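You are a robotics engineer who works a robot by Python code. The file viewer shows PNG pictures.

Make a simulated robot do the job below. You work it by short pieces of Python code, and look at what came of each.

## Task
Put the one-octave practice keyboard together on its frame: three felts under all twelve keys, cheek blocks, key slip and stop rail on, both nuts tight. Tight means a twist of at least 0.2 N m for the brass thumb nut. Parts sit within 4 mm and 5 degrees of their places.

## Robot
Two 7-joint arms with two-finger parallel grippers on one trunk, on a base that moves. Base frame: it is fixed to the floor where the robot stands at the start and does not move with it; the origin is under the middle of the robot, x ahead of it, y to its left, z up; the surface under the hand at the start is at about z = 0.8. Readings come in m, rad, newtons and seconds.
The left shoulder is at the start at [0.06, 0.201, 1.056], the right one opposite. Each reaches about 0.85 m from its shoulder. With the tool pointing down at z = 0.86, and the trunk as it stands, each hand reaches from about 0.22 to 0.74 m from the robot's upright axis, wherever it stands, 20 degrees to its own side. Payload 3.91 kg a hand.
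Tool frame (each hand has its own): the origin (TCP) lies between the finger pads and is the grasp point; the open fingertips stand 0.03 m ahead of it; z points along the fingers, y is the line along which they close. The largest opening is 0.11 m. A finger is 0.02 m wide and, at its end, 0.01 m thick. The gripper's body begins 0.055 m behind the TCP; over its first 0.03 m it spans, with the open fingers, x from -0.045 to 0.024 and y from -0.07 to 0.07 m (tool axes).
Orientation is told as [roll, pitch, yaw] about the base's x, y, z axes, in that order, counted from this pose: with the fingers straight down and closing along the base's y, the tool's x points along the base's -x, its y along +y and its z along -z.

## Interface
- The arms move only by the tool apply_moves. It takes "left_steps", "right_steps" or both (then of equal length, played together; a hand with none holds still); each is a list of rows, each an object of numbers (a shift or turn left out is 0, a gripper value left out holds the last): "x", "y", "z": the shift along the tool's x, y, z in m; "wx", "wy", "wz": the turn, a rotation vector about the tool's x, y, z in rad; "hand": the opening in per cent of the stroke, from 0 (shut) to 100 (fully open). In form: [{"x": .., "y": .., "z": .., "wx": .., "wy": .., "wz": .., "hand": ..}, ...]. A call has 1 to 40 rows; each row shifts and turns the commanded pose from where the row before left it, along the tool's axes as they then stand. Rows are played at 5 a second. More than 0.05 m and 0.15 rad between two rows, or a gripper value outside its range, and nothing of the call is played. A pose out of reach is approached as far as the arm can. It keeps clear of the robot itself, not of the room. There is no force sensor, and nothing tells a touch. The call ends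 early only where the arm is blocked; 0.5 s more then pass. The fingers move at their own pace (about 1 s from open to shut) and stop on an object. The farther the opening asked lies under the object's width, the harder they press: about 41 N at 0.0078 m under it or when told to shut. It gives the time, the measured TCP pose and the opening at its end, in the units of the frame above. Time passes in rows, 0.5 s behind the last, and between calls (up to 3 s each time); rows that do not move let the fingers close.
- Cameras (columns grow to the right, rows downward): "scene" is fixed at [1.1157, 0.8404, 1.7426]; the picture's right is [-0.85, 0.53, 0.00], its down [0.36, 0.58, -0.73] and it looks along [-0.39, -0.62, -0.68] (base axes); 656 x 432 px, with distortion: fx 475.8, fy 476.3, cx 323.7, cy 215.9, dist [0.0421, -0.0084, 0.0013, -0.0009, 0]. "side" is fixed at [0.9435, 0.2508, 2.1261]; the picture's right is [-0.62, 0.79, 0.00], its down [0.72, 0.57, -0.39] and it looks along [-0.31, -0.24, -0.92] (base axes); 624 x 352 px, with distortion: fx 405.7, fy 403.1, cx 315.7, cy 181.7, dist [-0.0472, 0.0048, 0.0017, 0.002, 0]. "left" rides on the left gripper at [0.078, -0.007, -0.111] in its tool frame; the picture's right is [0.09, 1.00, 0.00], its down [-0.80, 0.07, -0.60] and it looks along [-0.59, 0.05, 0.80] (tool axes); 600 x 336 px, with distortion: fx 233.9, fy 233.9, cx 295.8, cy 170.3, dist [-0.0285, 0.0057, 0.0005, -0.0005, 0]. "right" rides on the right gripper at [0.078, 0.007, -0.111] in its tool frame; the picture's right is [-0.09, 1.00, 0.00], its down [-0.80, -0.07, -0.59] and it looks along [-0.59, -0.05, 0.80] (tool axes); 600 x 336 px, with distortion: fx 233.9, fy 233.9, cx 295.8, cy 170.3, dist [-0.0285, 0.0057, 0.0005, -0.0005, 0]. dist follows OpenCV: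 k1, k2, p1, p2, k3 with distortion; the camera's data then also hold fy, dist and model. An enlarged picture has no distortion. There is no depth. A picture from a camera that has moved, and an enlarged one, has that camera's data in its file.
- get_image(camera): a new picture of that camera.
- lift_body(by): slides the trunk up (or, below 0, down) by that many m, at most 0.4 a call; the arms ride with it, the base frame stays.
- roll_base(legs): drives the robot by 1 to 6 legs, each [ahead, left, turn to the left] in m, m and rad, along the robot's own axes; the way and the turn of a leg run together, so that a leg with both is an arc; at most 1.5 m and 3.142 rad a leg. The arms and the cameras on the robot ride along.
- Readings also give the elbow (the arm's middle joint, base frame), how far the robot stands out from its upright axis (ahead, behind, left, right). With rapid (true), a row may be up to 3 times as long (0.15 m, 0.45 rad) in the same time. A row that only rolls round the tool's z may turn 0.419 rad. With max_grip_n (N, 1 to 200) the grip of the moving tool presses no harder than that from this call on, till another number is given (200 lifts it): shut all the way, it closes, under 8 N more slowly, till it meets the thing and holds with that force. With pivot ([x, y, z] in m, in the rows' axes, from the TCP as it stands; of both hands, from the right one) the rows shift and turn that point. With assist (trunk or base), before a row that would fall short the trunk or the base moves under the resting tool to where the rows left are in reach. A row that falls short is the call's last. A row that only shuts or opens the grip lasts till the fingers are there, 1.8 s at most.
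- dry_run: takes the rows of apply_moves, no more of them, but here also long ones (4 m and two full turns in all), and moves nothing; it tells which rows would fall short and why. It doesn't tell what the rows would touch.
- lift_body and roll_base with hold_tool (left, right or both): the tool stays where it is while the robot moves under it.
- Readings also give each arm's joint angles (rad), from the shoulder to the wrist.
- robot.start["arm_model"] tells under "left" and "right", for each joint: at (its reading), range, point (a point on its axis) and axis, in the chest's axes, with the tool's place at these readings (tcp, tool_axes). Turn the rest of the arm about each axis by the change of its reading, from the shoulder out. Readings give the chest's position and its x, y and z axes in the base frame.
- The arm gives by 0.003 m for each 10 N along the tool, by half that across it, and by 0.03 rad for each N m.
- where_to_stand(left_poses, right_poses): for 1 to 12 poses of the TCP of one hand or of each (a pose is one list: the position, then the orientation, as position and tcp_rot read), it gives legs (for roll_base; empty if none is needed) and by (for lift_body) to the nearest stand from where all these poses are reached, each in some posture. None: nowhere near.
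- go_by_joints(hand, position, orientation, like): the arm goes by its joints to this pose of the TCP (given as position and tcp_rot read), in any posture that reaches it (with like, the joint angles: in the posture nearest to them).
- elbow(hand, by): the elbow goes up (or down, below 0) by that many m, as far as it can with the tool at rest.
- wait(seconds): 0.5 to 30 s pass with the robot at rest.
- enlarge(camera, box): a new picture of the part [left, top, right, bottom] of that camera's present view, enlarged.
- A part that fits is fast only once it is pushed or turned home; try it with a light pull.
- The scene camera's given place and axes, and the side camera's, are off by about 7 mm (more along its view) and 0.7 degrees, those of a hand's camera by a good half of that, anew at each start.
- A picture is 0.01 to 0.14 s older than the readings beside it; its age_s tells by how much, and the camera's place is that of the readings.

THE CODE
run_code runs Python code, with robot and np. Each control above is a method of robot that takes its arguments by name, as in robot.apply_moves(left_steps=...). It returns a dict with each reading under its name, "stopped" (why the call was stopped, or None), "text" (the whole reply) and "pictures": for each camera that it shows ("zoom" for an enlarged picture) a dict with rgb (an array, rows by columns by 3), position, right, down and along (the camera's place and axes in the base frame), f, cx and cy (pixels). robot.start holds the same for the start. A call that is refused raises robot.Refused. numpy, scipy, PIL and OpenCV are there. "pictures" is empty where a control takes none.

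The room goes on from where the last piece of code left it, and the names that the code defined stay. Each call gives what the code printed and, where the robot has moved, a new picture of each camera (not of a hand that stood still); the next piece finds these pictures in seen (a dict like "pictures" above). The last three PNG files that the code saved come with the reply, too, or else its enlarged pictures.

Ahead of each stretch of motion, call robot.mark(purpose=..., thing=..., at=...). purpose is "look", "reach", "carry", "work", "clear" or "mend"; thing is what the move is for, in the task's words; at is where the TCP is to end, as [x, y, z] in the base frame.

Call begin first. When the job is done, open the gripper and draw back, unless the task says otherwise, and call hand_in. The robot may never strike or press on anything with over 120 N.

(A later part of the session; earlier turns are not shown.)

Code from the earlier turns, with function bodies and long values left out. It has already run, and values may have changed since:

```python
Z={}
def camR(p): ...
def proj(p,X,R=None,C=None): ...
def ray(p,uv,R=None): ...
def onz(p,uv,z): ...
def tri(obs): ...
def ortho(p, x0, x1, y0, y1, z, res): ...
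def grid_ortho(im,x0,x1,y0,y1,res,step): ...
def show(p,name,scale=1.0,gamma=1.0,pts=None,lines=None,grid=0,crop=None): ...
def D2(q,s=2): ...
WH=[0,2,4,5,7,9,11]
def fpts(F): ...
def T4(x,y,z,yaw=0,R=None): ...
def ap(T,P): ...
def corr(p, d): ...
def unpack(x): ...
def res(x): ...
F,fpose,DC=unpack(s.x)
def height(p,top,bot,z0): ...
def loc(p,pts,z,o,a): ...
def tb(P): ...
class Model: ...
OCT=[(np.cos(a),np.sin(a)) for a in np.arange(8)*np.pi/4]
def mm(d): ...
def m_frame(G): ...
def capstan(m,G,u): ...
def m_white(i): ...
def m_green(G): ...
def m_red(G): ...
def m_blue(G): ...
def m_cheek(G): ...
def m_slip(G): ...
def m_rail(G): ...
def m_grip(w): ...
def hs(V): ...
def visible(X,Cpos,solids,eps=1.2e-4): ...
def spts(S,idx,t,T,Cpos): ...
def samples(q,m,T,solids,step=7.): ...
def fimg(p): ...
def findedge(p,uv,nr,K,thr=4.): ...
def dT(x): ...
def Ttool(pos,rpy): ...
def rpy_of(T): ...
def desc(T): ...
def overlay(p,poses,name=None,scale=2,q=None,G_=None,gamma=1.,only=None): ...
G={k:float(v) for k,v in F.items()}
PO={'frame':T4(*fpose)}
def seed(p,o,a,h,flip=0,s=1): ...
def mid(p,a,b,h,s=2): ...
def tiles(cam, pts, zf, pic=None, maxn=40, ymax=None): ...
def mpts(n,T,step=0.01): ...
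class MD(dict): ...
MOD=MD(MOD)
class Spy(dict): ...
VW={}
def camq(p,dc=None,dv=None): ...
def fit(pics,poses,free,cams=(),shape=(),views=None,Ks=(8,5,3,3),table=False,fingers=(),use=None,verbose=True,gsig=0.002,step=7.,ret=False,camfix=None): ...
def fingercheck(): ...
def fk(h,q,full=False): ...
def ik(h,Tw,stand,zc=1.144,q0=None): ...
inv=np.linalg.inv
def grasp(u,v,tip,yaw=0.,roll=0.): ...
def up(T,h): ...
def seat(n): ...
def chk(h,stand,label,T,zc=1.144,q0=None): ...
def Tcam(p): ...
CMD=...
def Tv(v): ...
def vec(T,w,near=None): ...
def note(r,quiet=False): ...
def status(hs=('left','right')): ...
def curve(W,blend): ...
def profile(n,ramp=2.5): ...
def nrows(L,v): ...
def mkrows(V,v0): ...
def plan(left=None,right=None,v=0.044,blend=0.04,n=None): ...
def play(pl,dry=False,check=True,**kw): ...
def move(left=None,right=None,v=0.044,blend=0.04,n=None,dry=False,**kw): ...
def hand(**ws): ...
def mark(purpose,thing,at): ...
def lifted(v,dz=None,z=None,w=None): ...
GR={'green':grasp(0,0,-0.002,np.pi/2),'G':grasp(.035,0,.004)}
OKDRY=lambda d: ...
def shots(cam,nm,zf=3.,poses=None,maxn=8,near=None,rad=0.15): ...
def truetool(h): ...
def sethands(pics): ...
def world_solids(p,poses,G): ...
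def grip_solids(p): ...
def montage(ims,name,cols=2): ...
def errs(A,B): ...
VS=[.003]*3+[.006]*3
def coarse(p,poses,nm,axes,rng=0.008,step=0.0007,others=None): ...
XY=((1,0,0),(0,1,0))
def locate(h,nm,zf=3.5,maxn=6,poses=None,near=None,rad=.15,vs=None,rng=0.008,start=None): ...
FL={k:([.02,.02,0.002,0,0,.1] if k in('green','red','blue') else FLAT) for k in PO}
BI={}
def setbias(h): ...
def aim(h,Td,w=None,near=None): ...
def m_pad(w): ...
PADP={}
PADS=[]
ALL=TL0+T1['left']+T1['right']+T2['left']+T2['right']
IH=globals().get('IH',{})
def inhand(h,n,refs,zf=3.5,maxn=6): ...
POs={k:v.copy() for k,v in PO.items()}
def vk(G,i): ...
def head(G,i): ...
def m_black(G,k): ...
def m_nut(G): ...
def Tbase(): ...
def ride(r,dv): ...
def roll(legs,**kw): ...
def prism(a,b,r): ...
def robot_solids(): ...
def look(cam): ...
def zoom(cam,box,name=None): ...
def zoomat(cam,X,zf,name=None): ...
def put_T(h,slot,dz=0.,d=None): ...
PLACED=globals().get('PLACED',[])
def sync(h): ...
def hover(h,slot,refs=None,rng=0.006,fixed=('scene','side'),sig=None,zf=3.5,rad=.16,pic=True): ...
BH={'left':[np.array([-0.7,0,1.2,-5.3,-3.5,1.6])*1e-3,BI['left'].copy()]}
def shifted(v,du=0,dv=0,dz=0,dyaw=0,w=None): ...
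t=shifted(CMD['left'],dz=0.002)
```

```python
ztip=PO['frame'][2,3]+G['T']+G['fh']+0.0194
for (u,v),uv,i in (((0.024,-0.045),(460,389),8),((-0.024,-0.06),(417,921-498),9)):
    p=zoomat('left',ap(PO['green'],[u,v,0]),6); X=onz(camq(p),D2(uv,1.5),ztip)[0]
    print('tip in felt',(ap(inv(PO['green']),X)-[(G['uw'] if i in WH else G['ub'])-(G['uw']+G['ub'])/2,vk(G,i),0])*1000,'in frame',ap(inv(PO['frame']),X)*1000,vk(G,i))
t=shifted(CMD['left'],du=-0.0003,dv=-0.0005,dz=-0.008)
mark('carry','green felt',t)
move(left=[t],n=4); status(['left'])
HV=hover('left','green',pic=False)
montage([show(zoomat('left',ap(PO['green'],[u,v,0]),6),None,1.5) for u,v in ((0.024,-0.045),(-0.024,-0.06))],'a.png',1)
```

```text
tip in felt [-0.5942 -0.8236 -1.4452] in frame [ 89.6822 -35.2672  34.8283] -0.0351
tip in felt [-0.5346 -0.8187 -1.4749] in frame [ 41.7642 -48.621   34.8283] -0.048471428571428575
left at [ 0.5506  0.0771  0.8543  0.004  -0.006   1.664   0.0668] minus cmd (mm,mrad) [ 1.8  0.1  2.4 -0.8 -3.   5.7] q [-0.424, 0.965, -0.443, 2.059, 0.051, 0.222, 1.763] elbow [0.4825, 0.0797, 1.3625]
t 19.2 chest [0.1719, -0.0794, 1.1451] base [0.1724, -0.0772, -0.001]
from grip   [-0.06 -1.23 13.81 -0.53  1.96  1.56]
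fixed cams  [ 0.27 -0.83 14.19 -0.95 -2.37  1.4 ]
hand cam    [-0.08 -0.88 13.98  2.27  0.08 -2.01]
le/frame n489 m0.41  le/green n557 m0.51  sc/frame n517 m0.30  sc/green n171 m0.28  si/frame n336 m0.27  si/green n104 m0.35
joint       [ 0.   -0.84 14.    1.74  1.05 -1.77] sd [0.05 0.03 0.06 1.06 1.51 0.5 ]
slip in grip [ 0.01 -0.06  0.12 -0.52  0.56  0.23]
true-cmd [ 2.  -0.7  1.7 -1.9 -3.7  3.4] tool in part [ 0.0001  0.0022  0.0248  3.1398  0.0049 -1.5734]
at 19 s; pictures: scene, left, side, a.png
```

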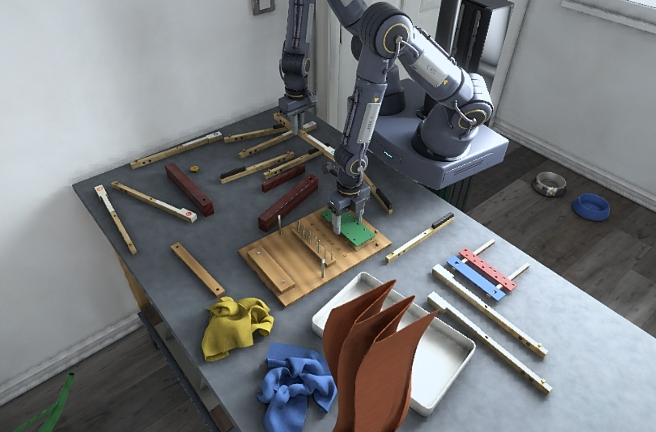

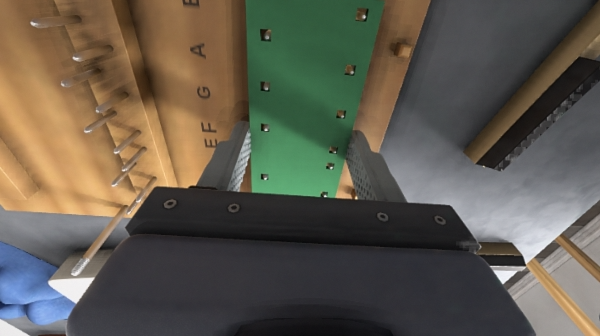

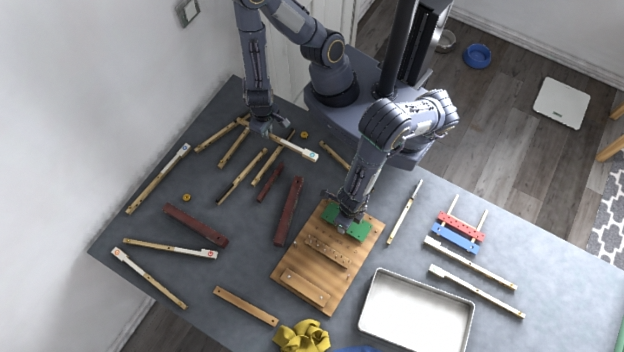

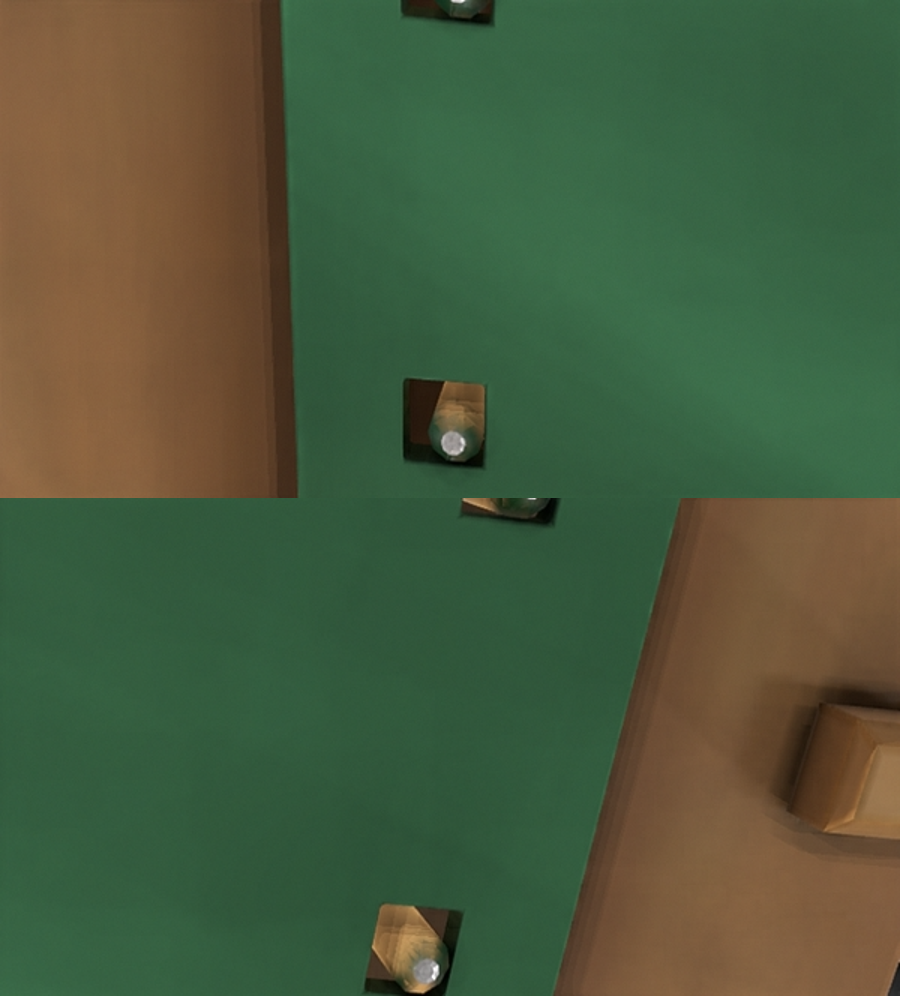

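```python
CAL=list(HV[0]); 
for p in CAL: p['objs']=['frame','green@a']
PO_CAL={'green@a':PO['green'].copy()}
t=shifted(CMD['left'],du=-0.0005,dv=0.0003,dz=-0.0085)
mark('carry','green felt',t)
move(left=[t],n=3); status(['left'])
mark('clear','green felt',t)
hand(left=0.078); status(['left'])
IH.pop('left'); PO['green']=PO['frame']@seat('green'); PLACED.append('green')
show(zoomat('scene',PO['green'][:3,3],6),'a.png',1.5)
```

```text
left at [ 0.5509  0.0768  0.8461  0.002  -0.006   1.664   0.0667] minus cmd (mm,mrad) [ 2.6 -0.5  2.7 -2.8 -3.   5.7] q [-0.408, 0.988, -0.436, 2.054, 0.054, 0.199, 1.758] elbow [0.4917, 0.081, 1.3568]
t 20.1 chest [0.1717, -0.0795, 1.1451] base [0.1725, -0.0772, -0.001]
left at [ 0.5511  0.077   0.8456  0.002  -0.004   1.664   0.0779] minus cmd (mm,mrad) [ 2.8 -0.3  2.2 -2.8 -1.   5.7] q [-0.407, 0.99, -0.436, 2.054, 0.054, 0.199, 1.758] elbow [0.491, 0.0805, 1.356]
t 20.9 chest [0.172, -0.0794, 1.145] base [0.1725, -0.0772, -0.001]
at 21 s; pictures: scene, left, side, a.png
```

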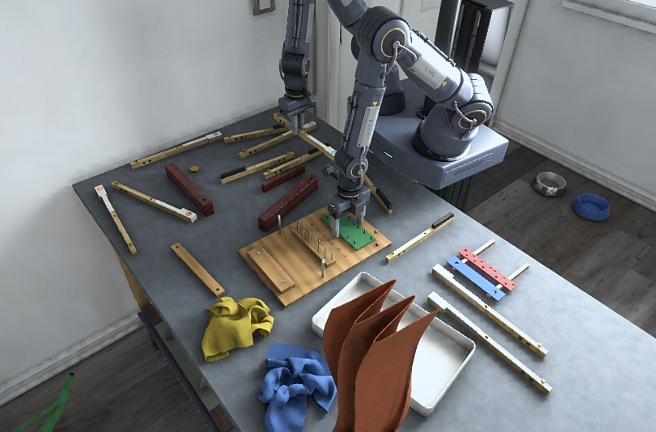

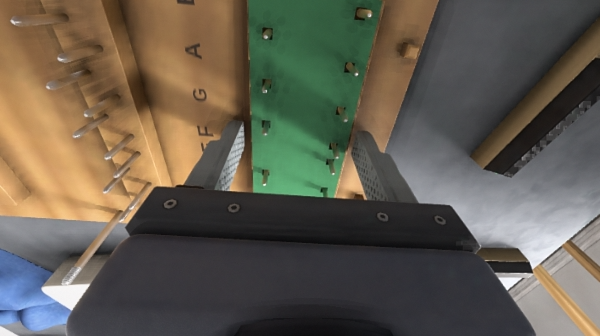

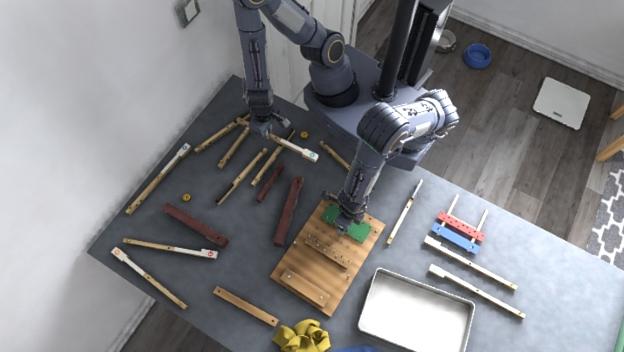

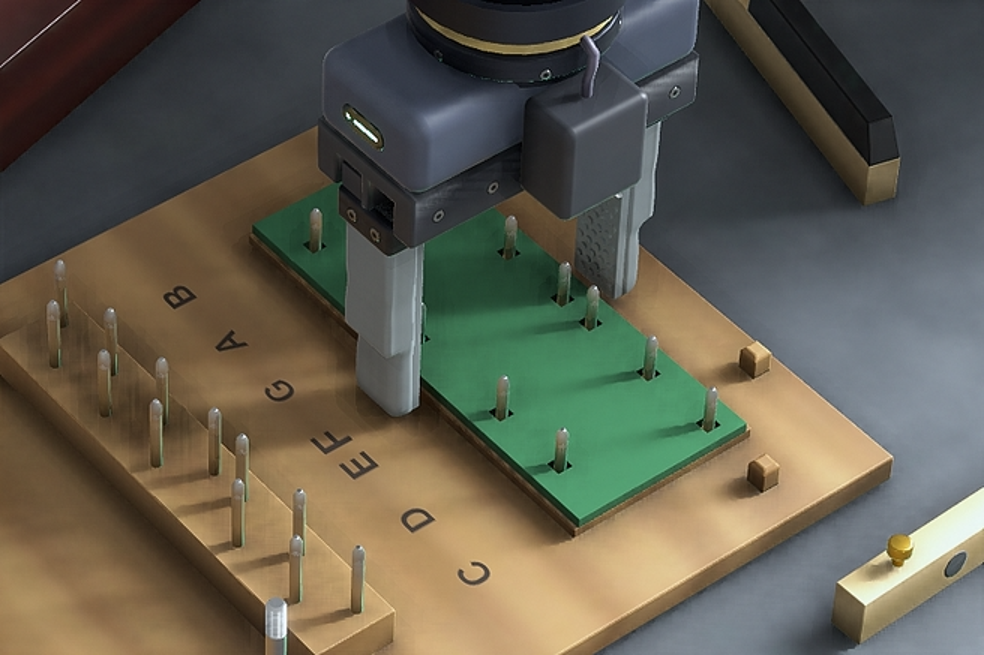

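```python
Tl=locate('left',['frame'],zf=3,maxn=4)
Tf=PO['frame']
C1=[zoomat('left',ap(Tf,X),6) for X in ([.186,-.055,.045],[.186,-.02,.045],[.186,.025,.045],[.009,-.06,.015],[.042,-.05,.03],[.09,-.045,.03])]
montage([overlay(p,PO,scale=1.5,only=['frame']) for p in C1],'a.png')
```

```text
le/frame n653 m0.84
left view [ 1.92 -1.67  0.09  3.4   7.47  0.33] sd [0.04 0.04 0.08 1.43 0.74 0.33] true-cmd [ 3.09  0.51  2.07  4.16 -6.44  7.06]
at 21 s; pictures: a.png
```

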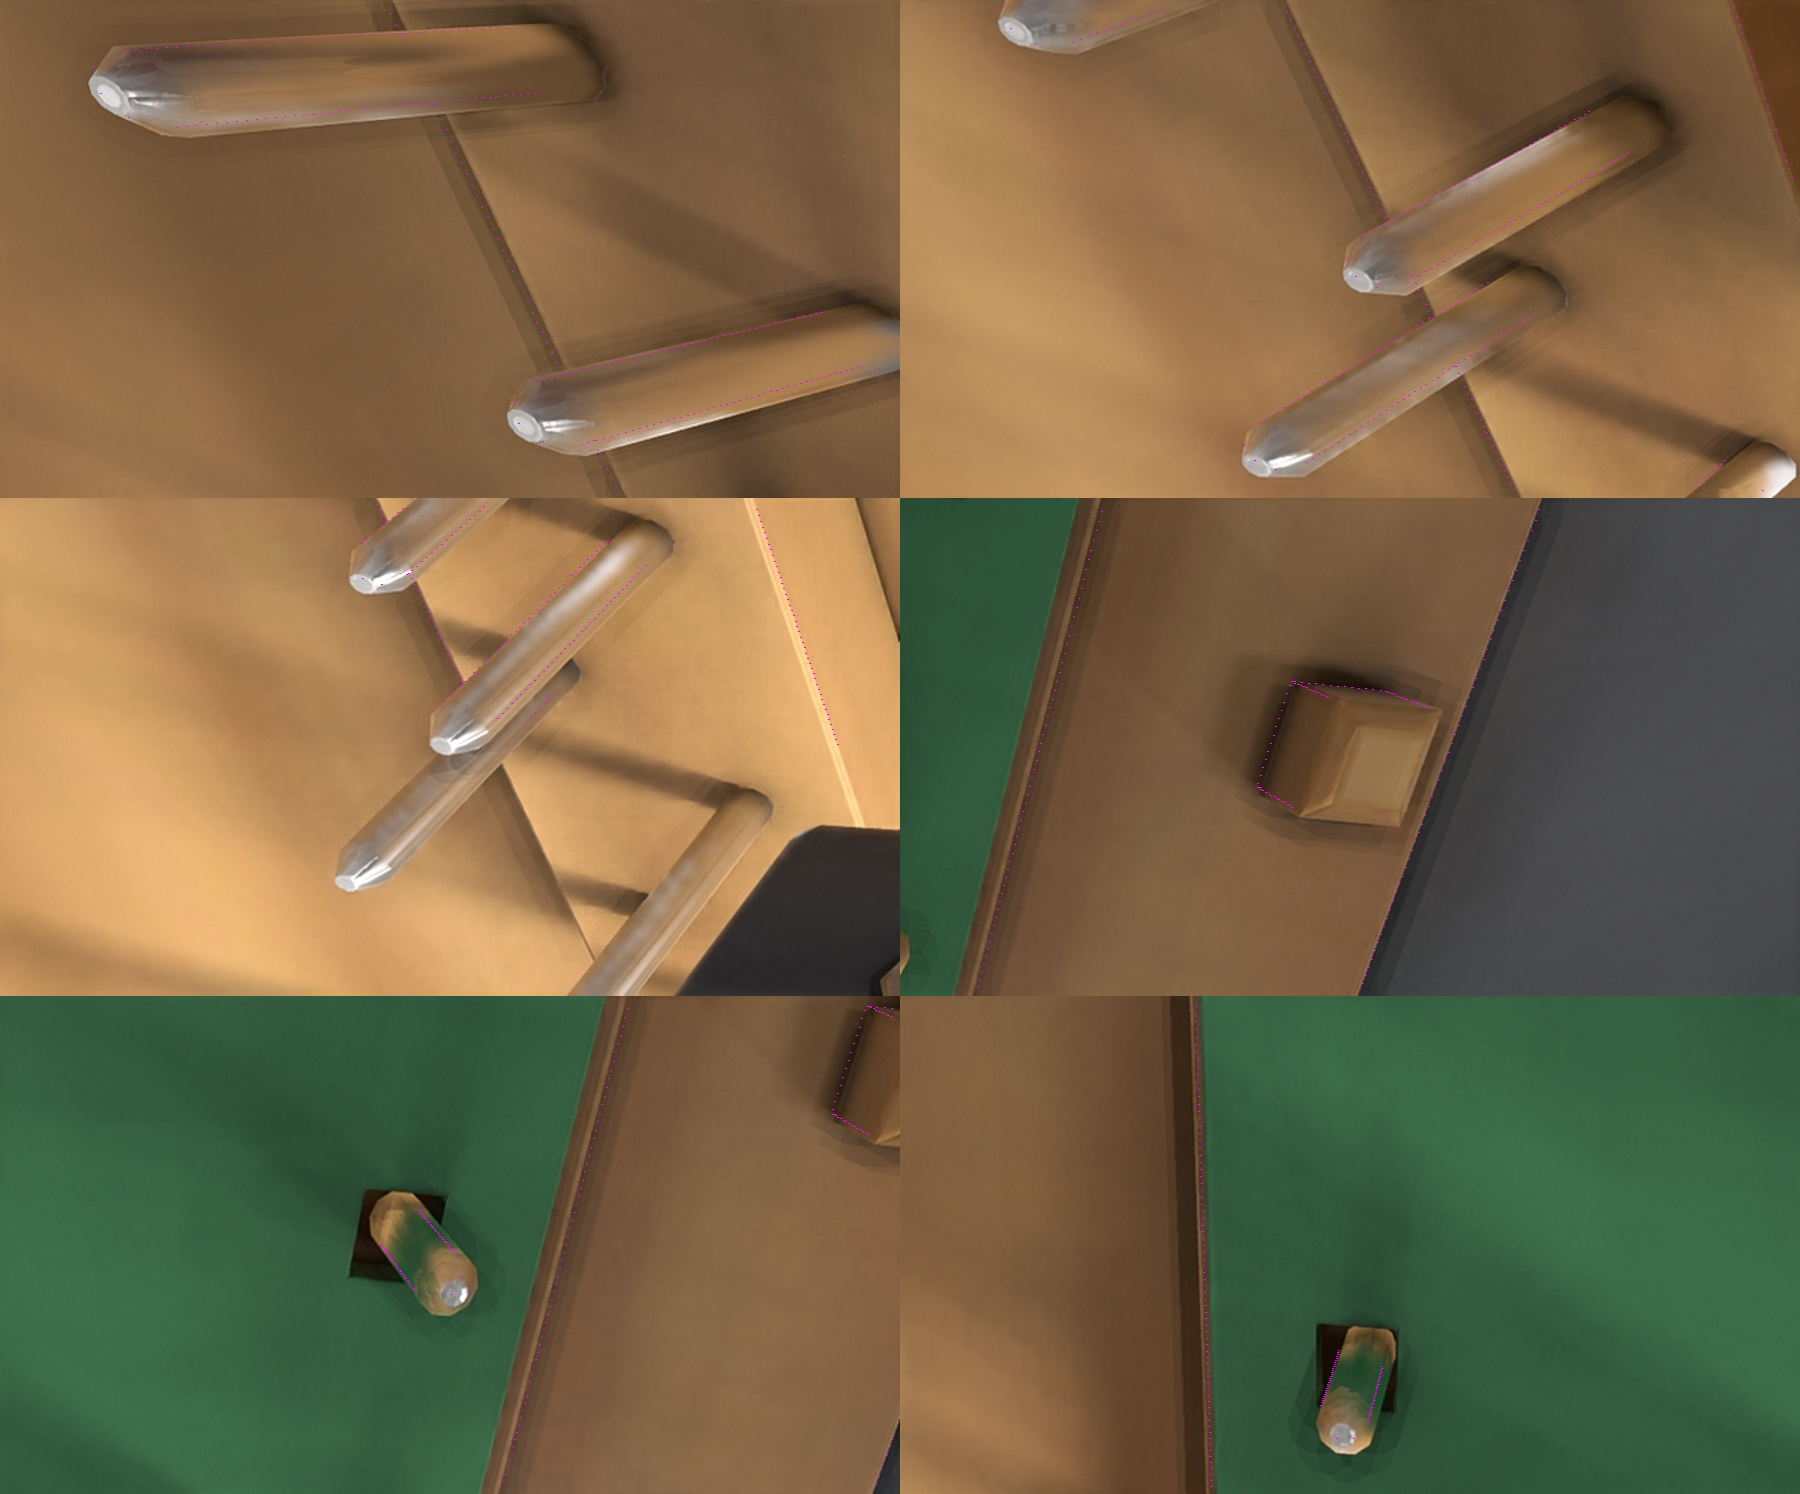

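```python
lib=r'''
def m_frame(G):
    m=Model(); T=G['T']
    m.box(0,G['L'],-G['W'],G['W'],0,T,False)
    m.box(G['f0'],G['f1'],-G['fw'],G['fw'],T,T+G['fh'],False)
    m.box(G['b0'],G['b1'],-G['fw'],G['fw'],T,T+G['bh'],False)
    m.box(G['k0'],G['k1'],-G['fw'],G['fw'],T,T+G['kh'],False)
    def pin(u,v,z0,h):
        m.cyl(u,v,G['pr'],z0+.002,z0+h-.0032); m.circle(u,v,G['ptr'],z0+h,6)
        m.sol.append([(u+k*c,v+k*d,w) for c,d in OCT for k,w in ((.0016,z0+h-.0032),(.0007,z0+h-.0001))])
    for i in range(12):
        w=i in WH; v=vk(G,i)
        pin(G['fc']+(-.024 if w else .024),v,T+G['fh'],G['fp']); pin(G['bc']+(-.006 if w else .006),v,T+G['bh'],G['bp'])
    def peg(u,v,z0,a,h,a2,h2):
        m.box(u-a,u+a,v-a,v+a,z0,z0+h,True); B=m.R4(u-a,u+a,v-a,v+a,z0+h); Tp=m.R4(u-a2,u+a2,v-a2,v+a2,z0+h2); m.loop(Tp); m.sol.append(B+Tp)
    for s in (1,-1):
        m.cyl(G['su'],s*G['sv'],G['sr'],T+.003,T+G['sh']-.003)
        peg(G['cu'],s*G['sv'],T,G['pa'],G['ph'],G['pa2'],G['ph2']); peg(G['lu'],s*G['lv'],T,G['pa'],G['ph'],G['pa2'],G['ph2'])
        peg(G['ku'],s*G['kv'],T+G['kh'],G['ka'],G['kp'],G['ka2'],G['kp2'])
    return m.done()
MOD['frame']=m_frame
def tie():
    G['uw'],G['ub']=G['fc']-.024,G['fc']+.024; G['pw'],G['pb']=G['bc']-.006,G['bc']+.006
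'''
open('lib12.py','w').write(lib); exec(lib)
s=open('lib1.py').read(); a=s.index('def samples'); b=s.index('def fimg')
src=s[a:b].replace("ok=np.linalg.norm(Q-P,axis=1)[idx]>6e-4;","ok=(np.linalg.norm(Q-P,axis=1)*q['f']/dist)[idx]>3.2;"); exec(src); open('lib13.py','w').write(src)
G.update(mm(dict(fc=65.73,bc=185.6,fp=19.4,bp=28,pr=1.8,ptr=0.85,pa=3.4,ph=6.7,pa2=2.1,ph2=9.7,ka=3.5,kp=1.3,ka2=2.2,kp2=3.6,ku=322.5))); tie()
for p in Tl+C1: p['objs']=['frame','green@b']
PP=dict({k:v.copy() for k,v in PO.items()},**PADP,**PO_CAL); PP['green@b']=PO['frame']@seat('green')
PO0={k:v.copy() for k,v in POs.items()}
Q={'frame':PO['frame'].copy(),'green@a':PO_CAL['green@a'],'green@b':PP['green@b']}
fr_shape=['fc','bc','fp','bp','pr','ptr','pa','ph','pa2','ph2','lu','lv','cu','b0','b1','bh','f0','f1','fh','W','fw']
o=fit(Tl+C1,Q,{'green@b':[.001,.001,.0002,0,0,.01]},views=VS,Ks=(8,6,4,3),shape=['bp','pr','ptr','pa','ph','pa2','ph2'],gsig=.001,use=['frame','green@b'])
o=fit(CAL,Q,{},views=VS,Ks=(5,3),use=['frame'])
print({k:float(round(G[k]*1000,2)) for k in fr_shape}, VW[look('left')['view']]*1000)
montage([overlay(p,Q,scale=1.5,only=['frame','green@b']) for p in C1],'a.png')
```

```text
le/frame n1492 m0.25  le/green@b n386 m1.15
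le/frame n590 m0.25
{'fc': 65.73, 'bc': 185.6, 'fp': 19.4, 'bp': 28.52, 'pr': 1.88, 'ptr': 0.81, 'pa': 3.38, 'ph': 9.03, 'pa2': 2.51, 'ph2': 10.8, 'lu': 9.3, 'lv': 59.94, 'cu': 40.25, 'b0': 170.67, 'b1': 200.52, 'bh': 14.01, 'f0': 29.84, 'f1': 101.61, 'fh': 4.02, 'W': 114.67, 'fw': 81.7} [ 1.3772 -1.7427 -0.16    1.1035 -0.8408 -0.388 ]
at 21 s; pictures: a.png
```

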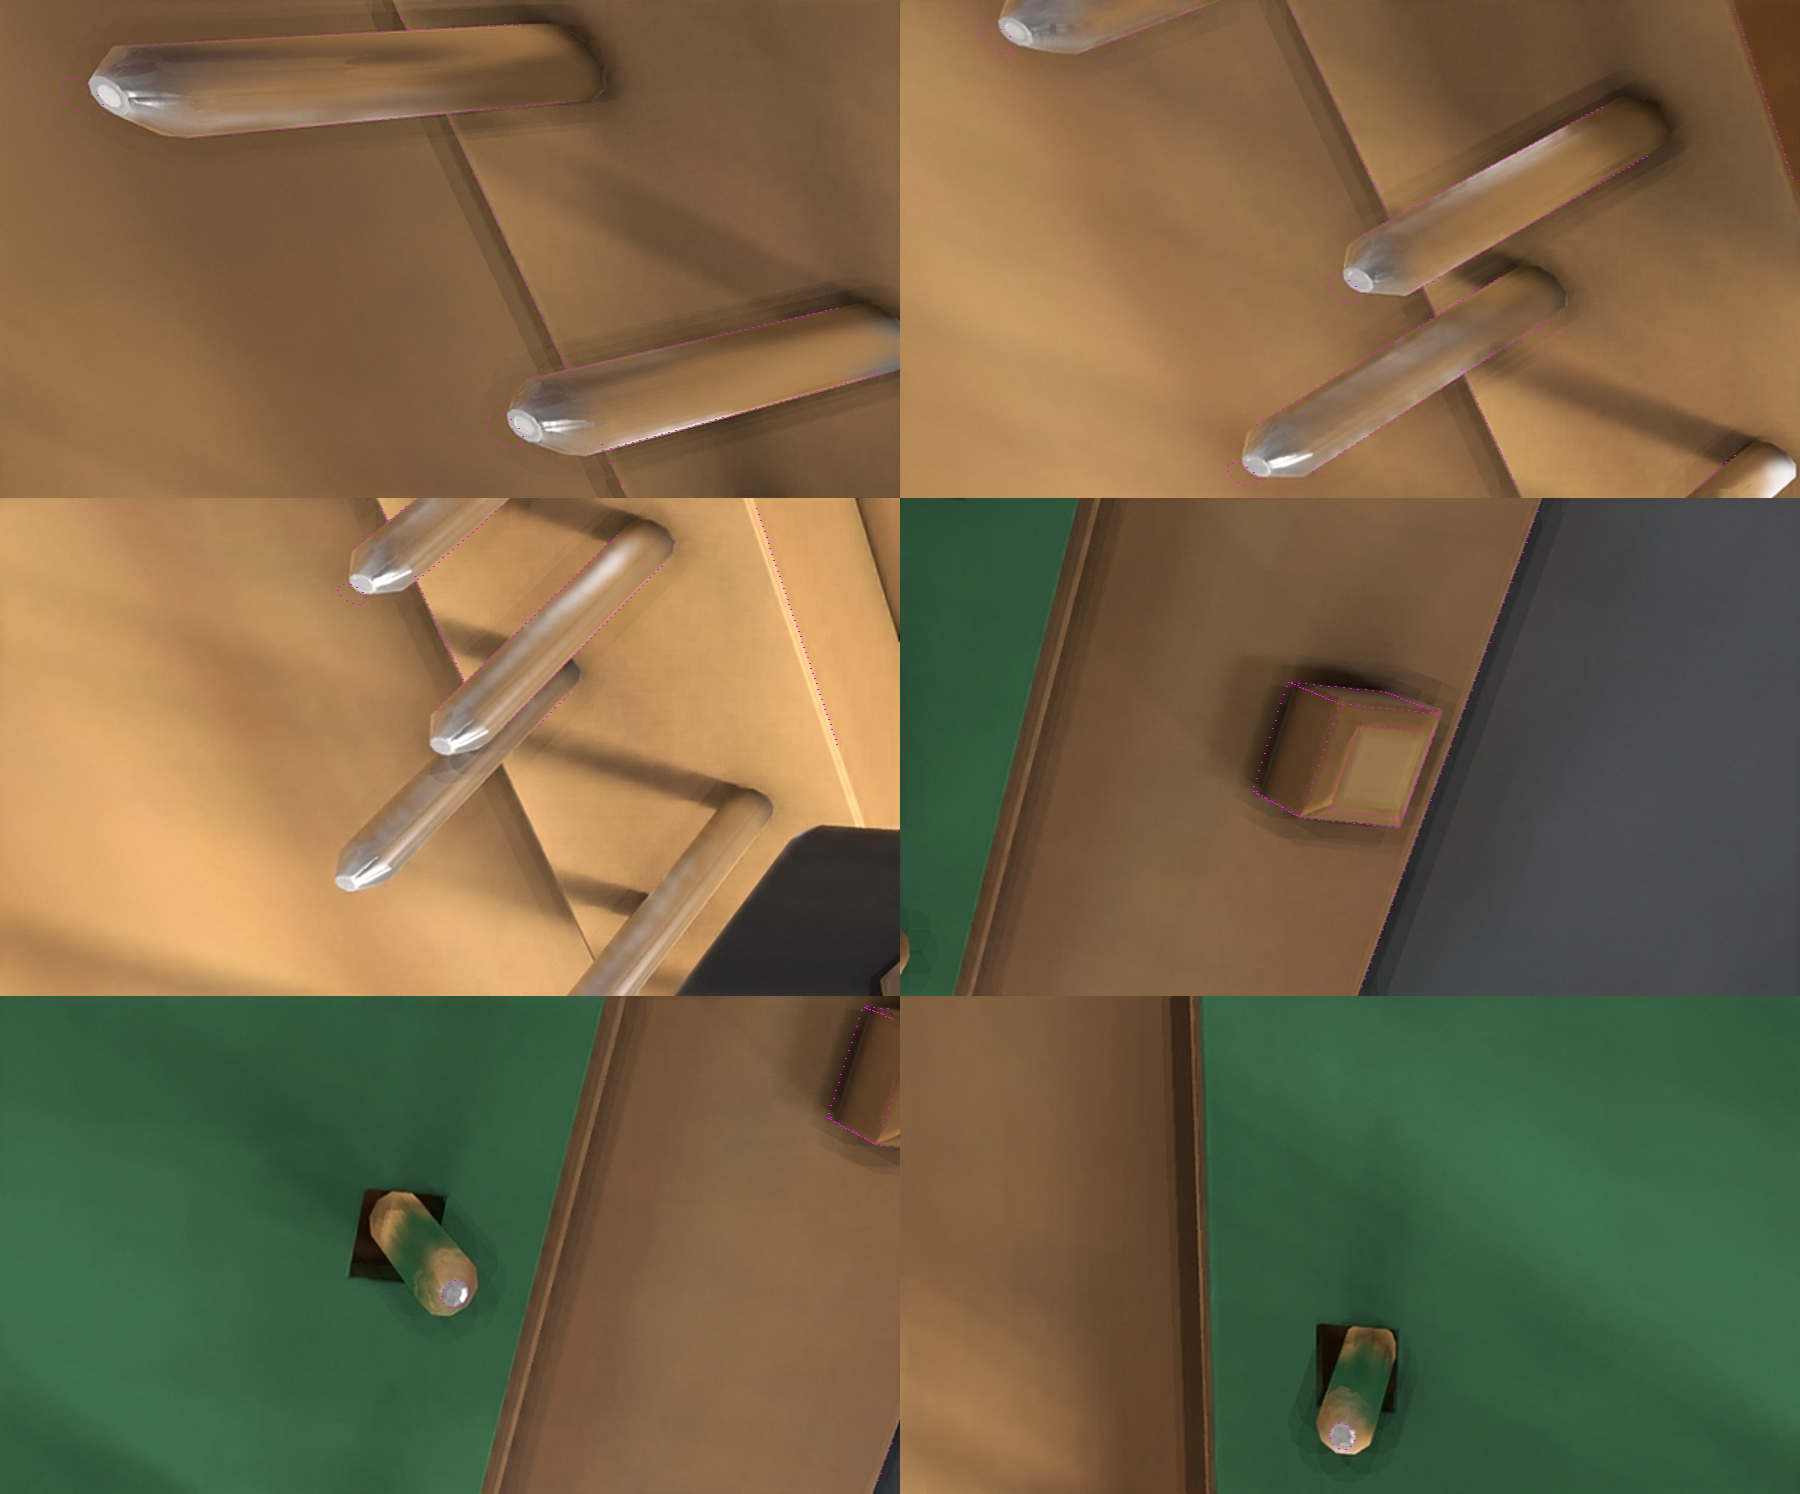

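```python
G['bp']=0.0275; G['ph']=0.0087
PP={k:v.copy() for k,v in PO.items() if k not in ('green','G')}; PP.update(PADP); PP['green@a']=Q['green@a']; PP['green@b']=Q['green@b']
fr={k:FL[k] for k in PP if k in FL}; fr['green@a']=[.001,.001,.001,.005,.005,.005]; fr['green@b']=[.001,.001,.0003,0,0,.01]
shape=[k for k in G if k not in ('ch','cv','bw','kw','cr','c0','c1','cp','pitch','wk','hg','uw','ub','pw','pb','g0','g1') and not (k[0]=='v' and k[1].isdigit()) and not k.startswith(('h0','h1','wk'))]
G['g0'],G['g1']=-.034,.034
o=fit(ALL+PADS+CAL+Tl+C1,PP,fr,cams=['scene','side','left','right'],shape=shape,table=True,Ks=(4,3,2.5),step=10,views=[.0012]*3+[.0025]*3,gsig=.0005); tie()
print(DC); print({k:float(round(G[k]*1000,2)) for k in shape}); print(desc(PP['frame']),errs(PP['green@b'],PP['frame']@seat('green')))
Q={k:PP[k] for k in ('frame','green@b')}
montage([overlay(p,Q,scale=1.5) for p in C1[1:5]],'a.png')
overlay(Z['s_f3'],{'frame':PP['frame']},'b.png')
```

```text
le/A n31 m0.16  le/B n67 m0.22  le/E n774 m0.26  le/F n424 m0.40  le/blue n829 m0.08  le/cheek1 n234 m0.41  le/frame n2318 m0.22  le/green@a n144 m0.24  le/green@b n259 m0.67  le/k1 n194 m0.22  le/k2 n413 m0.22  le/k3 n345 m0.25  le/k4 n205 m0.17  le/nut1 n35 m0.31  le/padl110 n63 m0.06  le/padl78 n56 m0.66  le/red n758 m0.09  le/slip n242 m0.21  ri/B n254 m0.23  ri/cheek1 n206 m0.39  ri/frame n375 m0.32  ri/k1 n176 m0.24  ri/k2 n789 m0.39  ri/k3 n814 m0.47  ri/k4 n261 m0.39  ri/k5 n132 m0.56  ri/nut1 n345 m0.36  ri/padr110 n52 m0.29  ri/padr30 n65 m0.51  ri/slip n229 m0.40  sc/A n260 m0.24  sc/B n216 m0.23  sc/C n465 m0.15  sc/D n425 m0.14  sc/E n538 m0.37  sc/F n545 m0.34  sc/blue n351 m0.10  sc/cheek1 n363 m0.21  sc/cheek2 n398 m0.37  sc/frame n1334 m0.18  sc/k1 n285 m0.29  sc/k2 n281 m0.20  sc/k3 n365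 m0.24  sc/k4 n349 m0.18  sc/k5 n192 m0.22  sc/nut1 n78 m0.26  sc/nut2 n101 m0.25  sc/rail n356 m0.15  sc/red n447 m0.11  sc/slip n242 m0.24  si/A n291 m0.19  si/B n313 m0.14  si/C n478 m0.12  si/D n300 m0.34  si/E n257 m0.15  si/F n256 m0.14  si/blue n199 m0.21  si/cheek1 n336 m0.65  si/cheek2 n249 m0.30  si/frame n1440 m0.15  si/k1 n312 m0.36  si/k2 n421 m0.14  si/k3 n451 m0.30  si/k4 n319 m0.17  si/k5 n303 m0.28  si/nut1 n98 m0.20  si/nut2 n98 m0.23  si/rail n185 m0.22  si/red n294 m0.21  si/slip n176 m0.14
{'scene': array([ 0.001 ,  0.0032, -0.0063,  0.0049,  0.0016, -0.0221]), 'side': array([ 0.004 ,  0.0026, -0.0008, -0.0033, -0.    ,  0.0052]), 'left': array([-0.0015,  0.0012, -0.0002, -0.0015,  0.0028, -0.0052]), 'right': array([-0.006 , -0.002 ,  0.0038, -0.0013, -0.0002,  0.005 ])}
{'L': 354.51, 'W': 114.7, 'T': 11.16, 'f0': 29.89, 'f1': 101.75, 'fw': 81.74, 'fh': 4.08, 'b0': 170.6, 'b1': 200.41, 'bh': 14.1, 'k0': 301.5, 'k1': 343.15, 'kh': 14.04, 'fp': 19.18, 'bp': 27.04, 'su': 227.76, 'sv': 98.4, 'sh': 69.17, 'ku': 322.39, 'kv': 59.93, 'cu': 39.91, 'lu': 8.87, 'lv': 59.85, 'pr': 1.87, 'sr': 2.93, 'pa': 3.4, 'ph': 8.13, 'ka': 2.66, 'hk': 17.47, 'pt': 1.75, 'wf': 160.81, 'hl': 50.87, 'wp': 20.03, 'wt': 159.67, 'hu': 6.88, 'hv': 4.91, 'bf': 118.57, 'be': 32.03, 'bt': 147.66, 'sw': 8.21, 'sb': 6.03, 'shh': 13.99, 'ft': 3.66, 'r0': -13.95, 'r1': 13.97, 'bl': 15.96, 'fl': 81.83, 'fhu': 5.44, 'fhv': 5.47, 'bhu': 8.42, 'chf': 224.64, 'chr': 21.95, 'chw': 14.73, 'chh': 44.52, 'cho': 6.99, 'slw': 7.01, 'sll': 81.39, 'slh': 27.07, 'rw': 11.91, 'rl': 112.78, 'rh': 11.11, 'rr': 3.76, 'nr': 12.84, 'nh': 12.53, 'ni': 3.22, 'pda': 9.73, 'pdd': 0.63, 'n0': 4.0, 'fc': 65.84, 'bc': 185.77, 'ptr': 0.82, 'pa2': 2.5, 'ph2': 9.84, 'kp': 1.25, 'ka2': 2.49, 'kp2': 3.58}
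[0.4842 0.069  0.7995 0.     0.     0.0952] [ 0.37 -0.06  1.86  0.    0.   -2.79]
at 21 s; pictures: a.png, b.png
```

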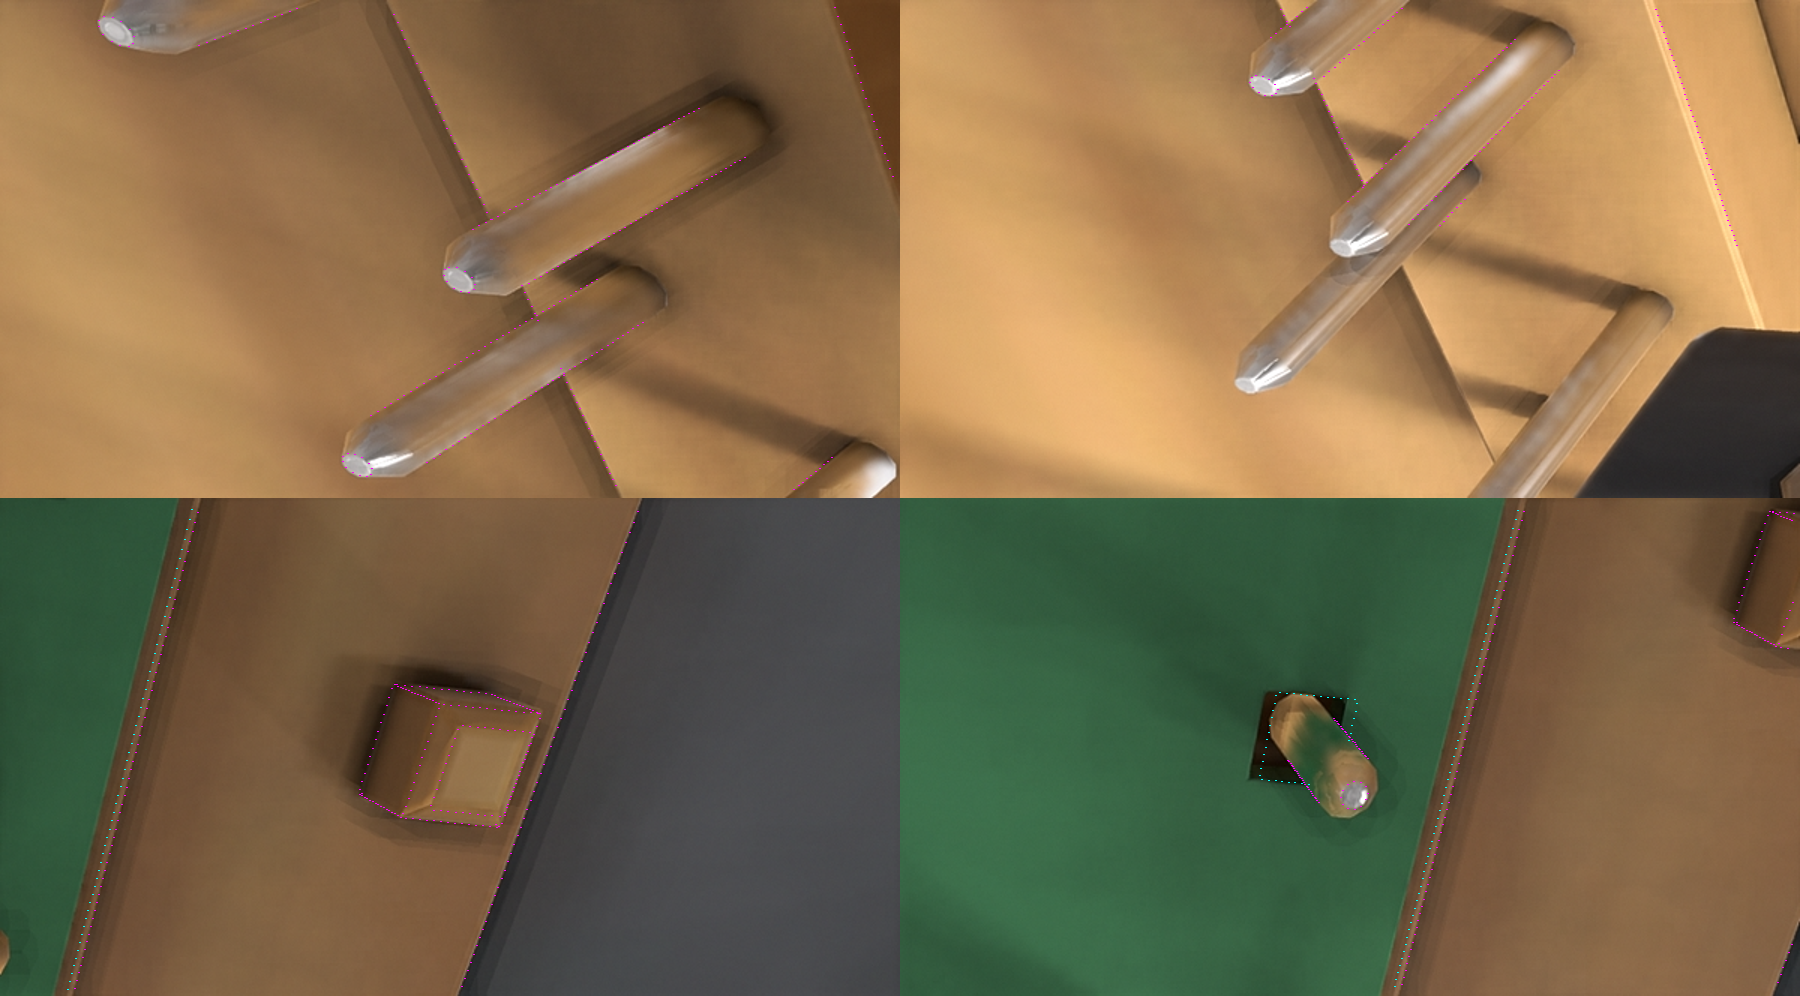

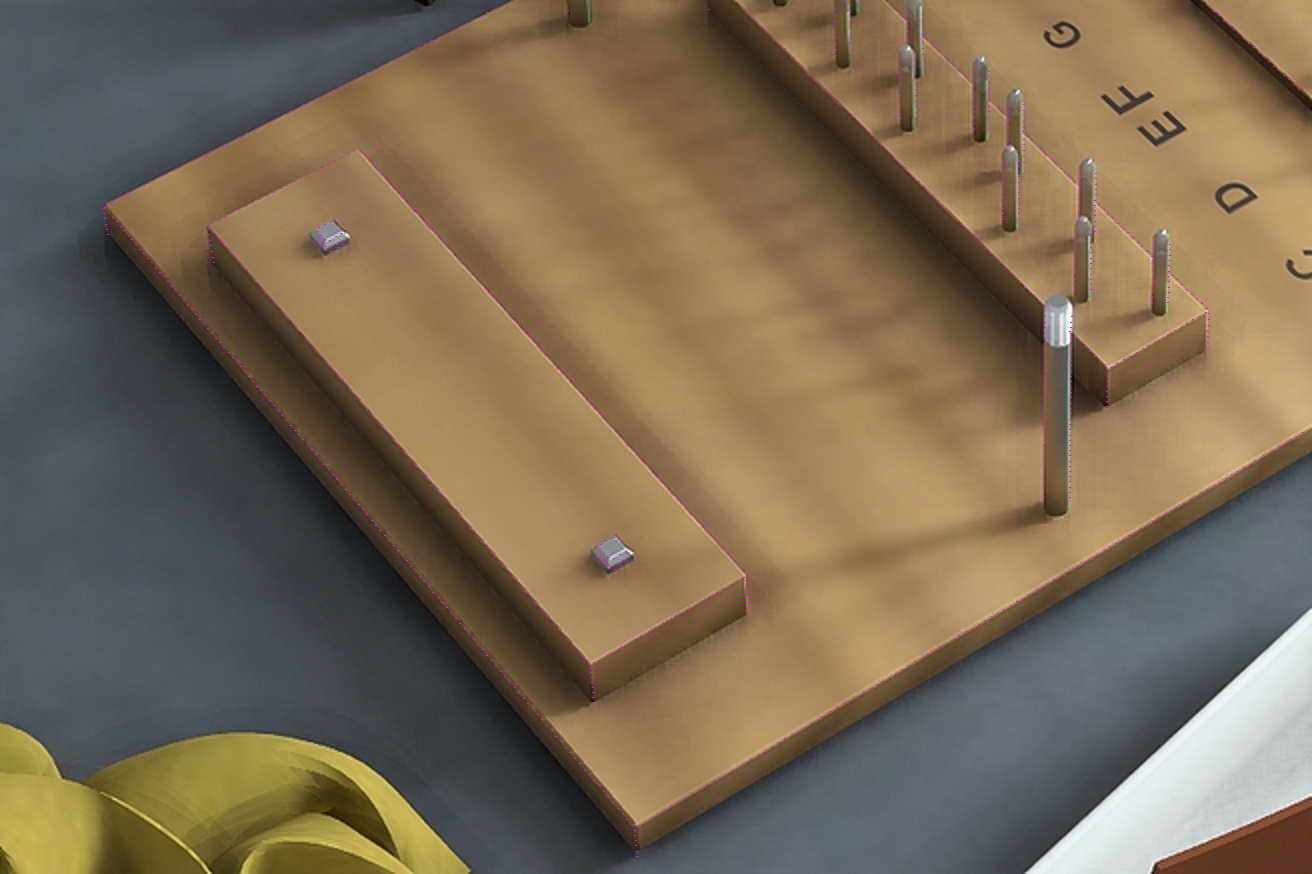

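```python
for k in PP:
    if k in PO: PO[k]=PP[k]
G['ka']=0.0035; G['ft']=0.0036
lib=r'''
def slowend(pl,h,dz,k):
    "append a slow straight descent of dz in k rows to a plan that ends dz above the goal"
    for g in pl:
        V=pl[g]; ex=np.repeat(V[-1:],k,0)
        if g==h or h=='both': ex[:,2]-=dz*np.arange(1,k+1)/k
        pl[g]=np.r_[V,ex]
    return pl
def go(h,via,t,slow=0.012,k=3,blend=0.04,v=0.044,dry=False,**kw):
    pl=plan(**{h:list(via)+[lifted(t,slow)]},blend=blend,v=v); return play(slowend(pl,h,slow,k),dry=dry,**kw)
def settle(n,slot,pics,K=(5,3,2.5),sig=(.0015,.0015,.0001,0,0,.01)):
    o=fit(pics,PO,{n:list(sig)},Ks=K,use=[n],verbose=False); print(n,'lies at',errs(PO[n],PO['frame']@seat(slot)))
'''
open('lib14.py','w').write(lib); exec(lib)
PO['green']=PO['frame']@seat('green')@T4(0.001,0,0)
for p in Tl+C1: p['objs']=['frame','green']
settle('green','green',Tl+C1)
GR['red']=grasp(0,0,-0.0015,np.pi/2); GR['blue']=grasp(0,0,-0.001,np.pi/2)
BI['left']=np.array([2,-1,1.5,0,-3,4])*1e-3
t=aim('left',up(PO['red']@GR['red'],0.022),0.038)
mark('reach','red felt',t)
go('left',[lifted(CMD['left'],z=0.905),lifted(t,z=0.905)],t); status(['left'])
T_=locate('left',['red','blue','E','F']); print(errs(truetool('left'),up(PO['red']@GR['red'],0.022)))
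montage([overlay(p,PO,scale=1) for p in T_],'a.png')
```

```text
green lies at [0.55 0.34 0.26 0.   0.   0.89]
left at [ 0.3193  0.3869  0.861  -0.003   0.007   1.682   0.0378] minus cmd (mm,mrad) [-1.3 -1.8  0.7 -3.   4.   1.9] q [1.121, 0.483, -0.161, 2.222, -0.255, 0.113, 0.679] elbow [0.2985, 0.3616, 1.3769]
t 25.2 chest [0.1699, -0.0784, 1.1418] base [0.1725, -0.0772, -0.001]
le/E n470 m1.76  le/F n225 m0.54  le/blue n357 m0.47  le/red n439 m0.26
left view [ 2.87 -1.7   0.22  0.01  2.46  1.01] sd [0.02 0.04 0.06 0.77 0.38 0.22] true-cmd [-0.46 -1.62 -0.16 -0.16  1.91  3.58]
[0.34 2.52 1.66 0.16 4.91 0.42]
at 25 s; pictures: scene, left, side, a.png
```

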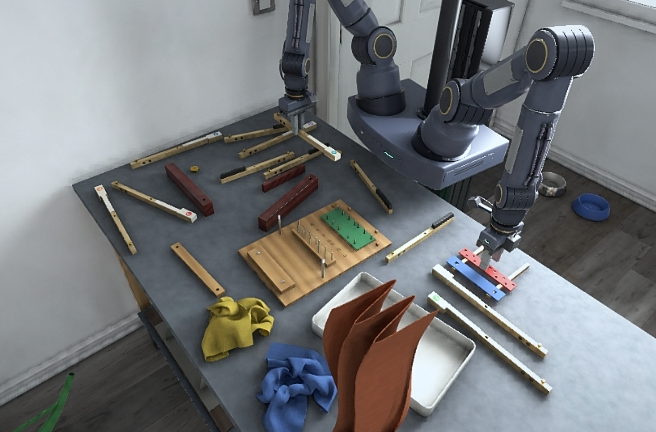

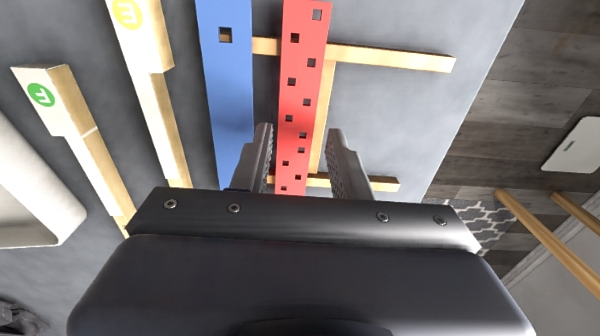

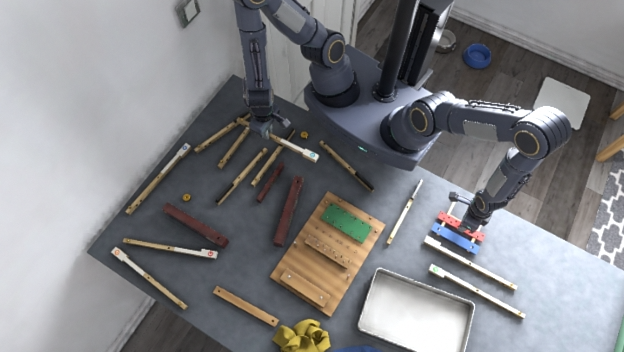

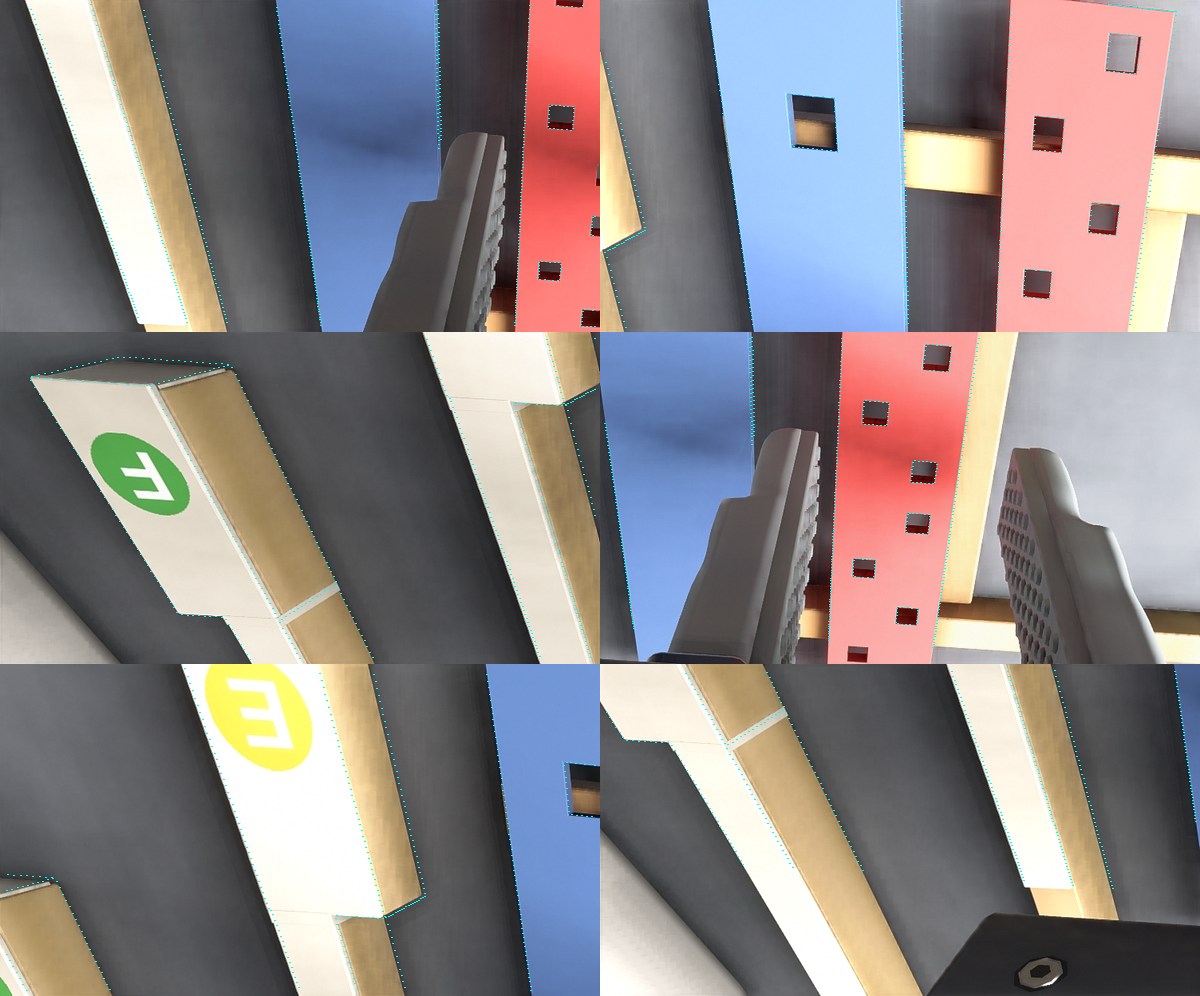

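```python
lib=r'''
def prepick(h,n,refs,dz,pic=True,zf=3.5,maxn=5,rng=.008):
    b=look(h); VW[b['view']]=np.zeros(6); nm=[n]+refs
    d=coarse(b,PO,nm,XY,rng); VW[b['view']][:3]-=d
    fr={k:[.0005,.0005,.0001,0,0,.003] for k in nm if k!='frame'}
    fit([b],PO,{},views=VS,Ks=(2.5,2,1.5),step=4,use=nm,verbose=False)
    T=shots(h,[n],4,maxn=3)+(shots(h,refs,3,maxn=maxn-2) if refs else []); old=PO[n].copy()
    fit(T,PO,fr,views=VS,Ks=(5,3,2.5),use=nm); setbias(h)
    print('part moved',errs(PO[n],old),'tool vs wanted',errs(truetool(h),up(PO[n]@GR[n],dz)),'true-cmd',np.round(BI[h]*1000,1))
    if pic: montage([overlay(p,PO,scale=1) for p in T],'a.png')
    return T
def down(h,t,k=5,frac=0.5):
    "descend to t, with the sideways correction done in the first part"
    a=np.array(t); a[2]=CMD[h][2]+frac*(t[2]-CMD[h][2]); return move(**{h:[a,t]},n=k,blend=0.003)
'''
open('lib15.py','w').write(lib); exec(lib)
prepick('left','red',['blue','E','F'],0.022,pic=False)
t=aim('left',PO['red']@GR['red']); mark('reach','red felt',t); down('left',t); status(['left'])
prepick('left','red',['blue','E','F'],0.0)
```

```text
le/E n340 m0.26  le/F n194 m0.16  le/blue n397 m0.11  le/red n501 m0.13
part moved [-0.35  0.1   0.05  0.    0.    0.8 ] tool vs wanted [0.33 2.54 1.43 1.25 7.66 1.62] true-cmd [-0.8 -1.6  0.1 -1.3  4.7  3.2]
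left at [ 0.3232  0.3876  0.8391  0.     -0.007   1.684   0.0378] minus cmd (mm,mrad) [ 0.1 -1.7 -0.6 -1.3 -2.3  2.3] q [1.08, 0.564, -0.197, 2.201, -0.248, 0.049, 0.698] elbow [0.3154, 0.3712, 1.3592]
t 26.5 chest [0.1699, -0.0784, 1.1418] base [0.1725, -0.0772, -0.001]
le/E n350 m0.21  le/F n198 m0.26  le/blue n342 m0.09  le/red n633 m0.19
part moved [-0.09 -0.07  0.07  0.    0.    0.01] tool vs wanted [ 0.25 -1.15 -0.13 -1.41 -3.67  1.48] true-cmd [ 0.2 -1.7  0.3  0.1  1.   1.7]
at 27 s; pictures: scene, left, side, a.png
```

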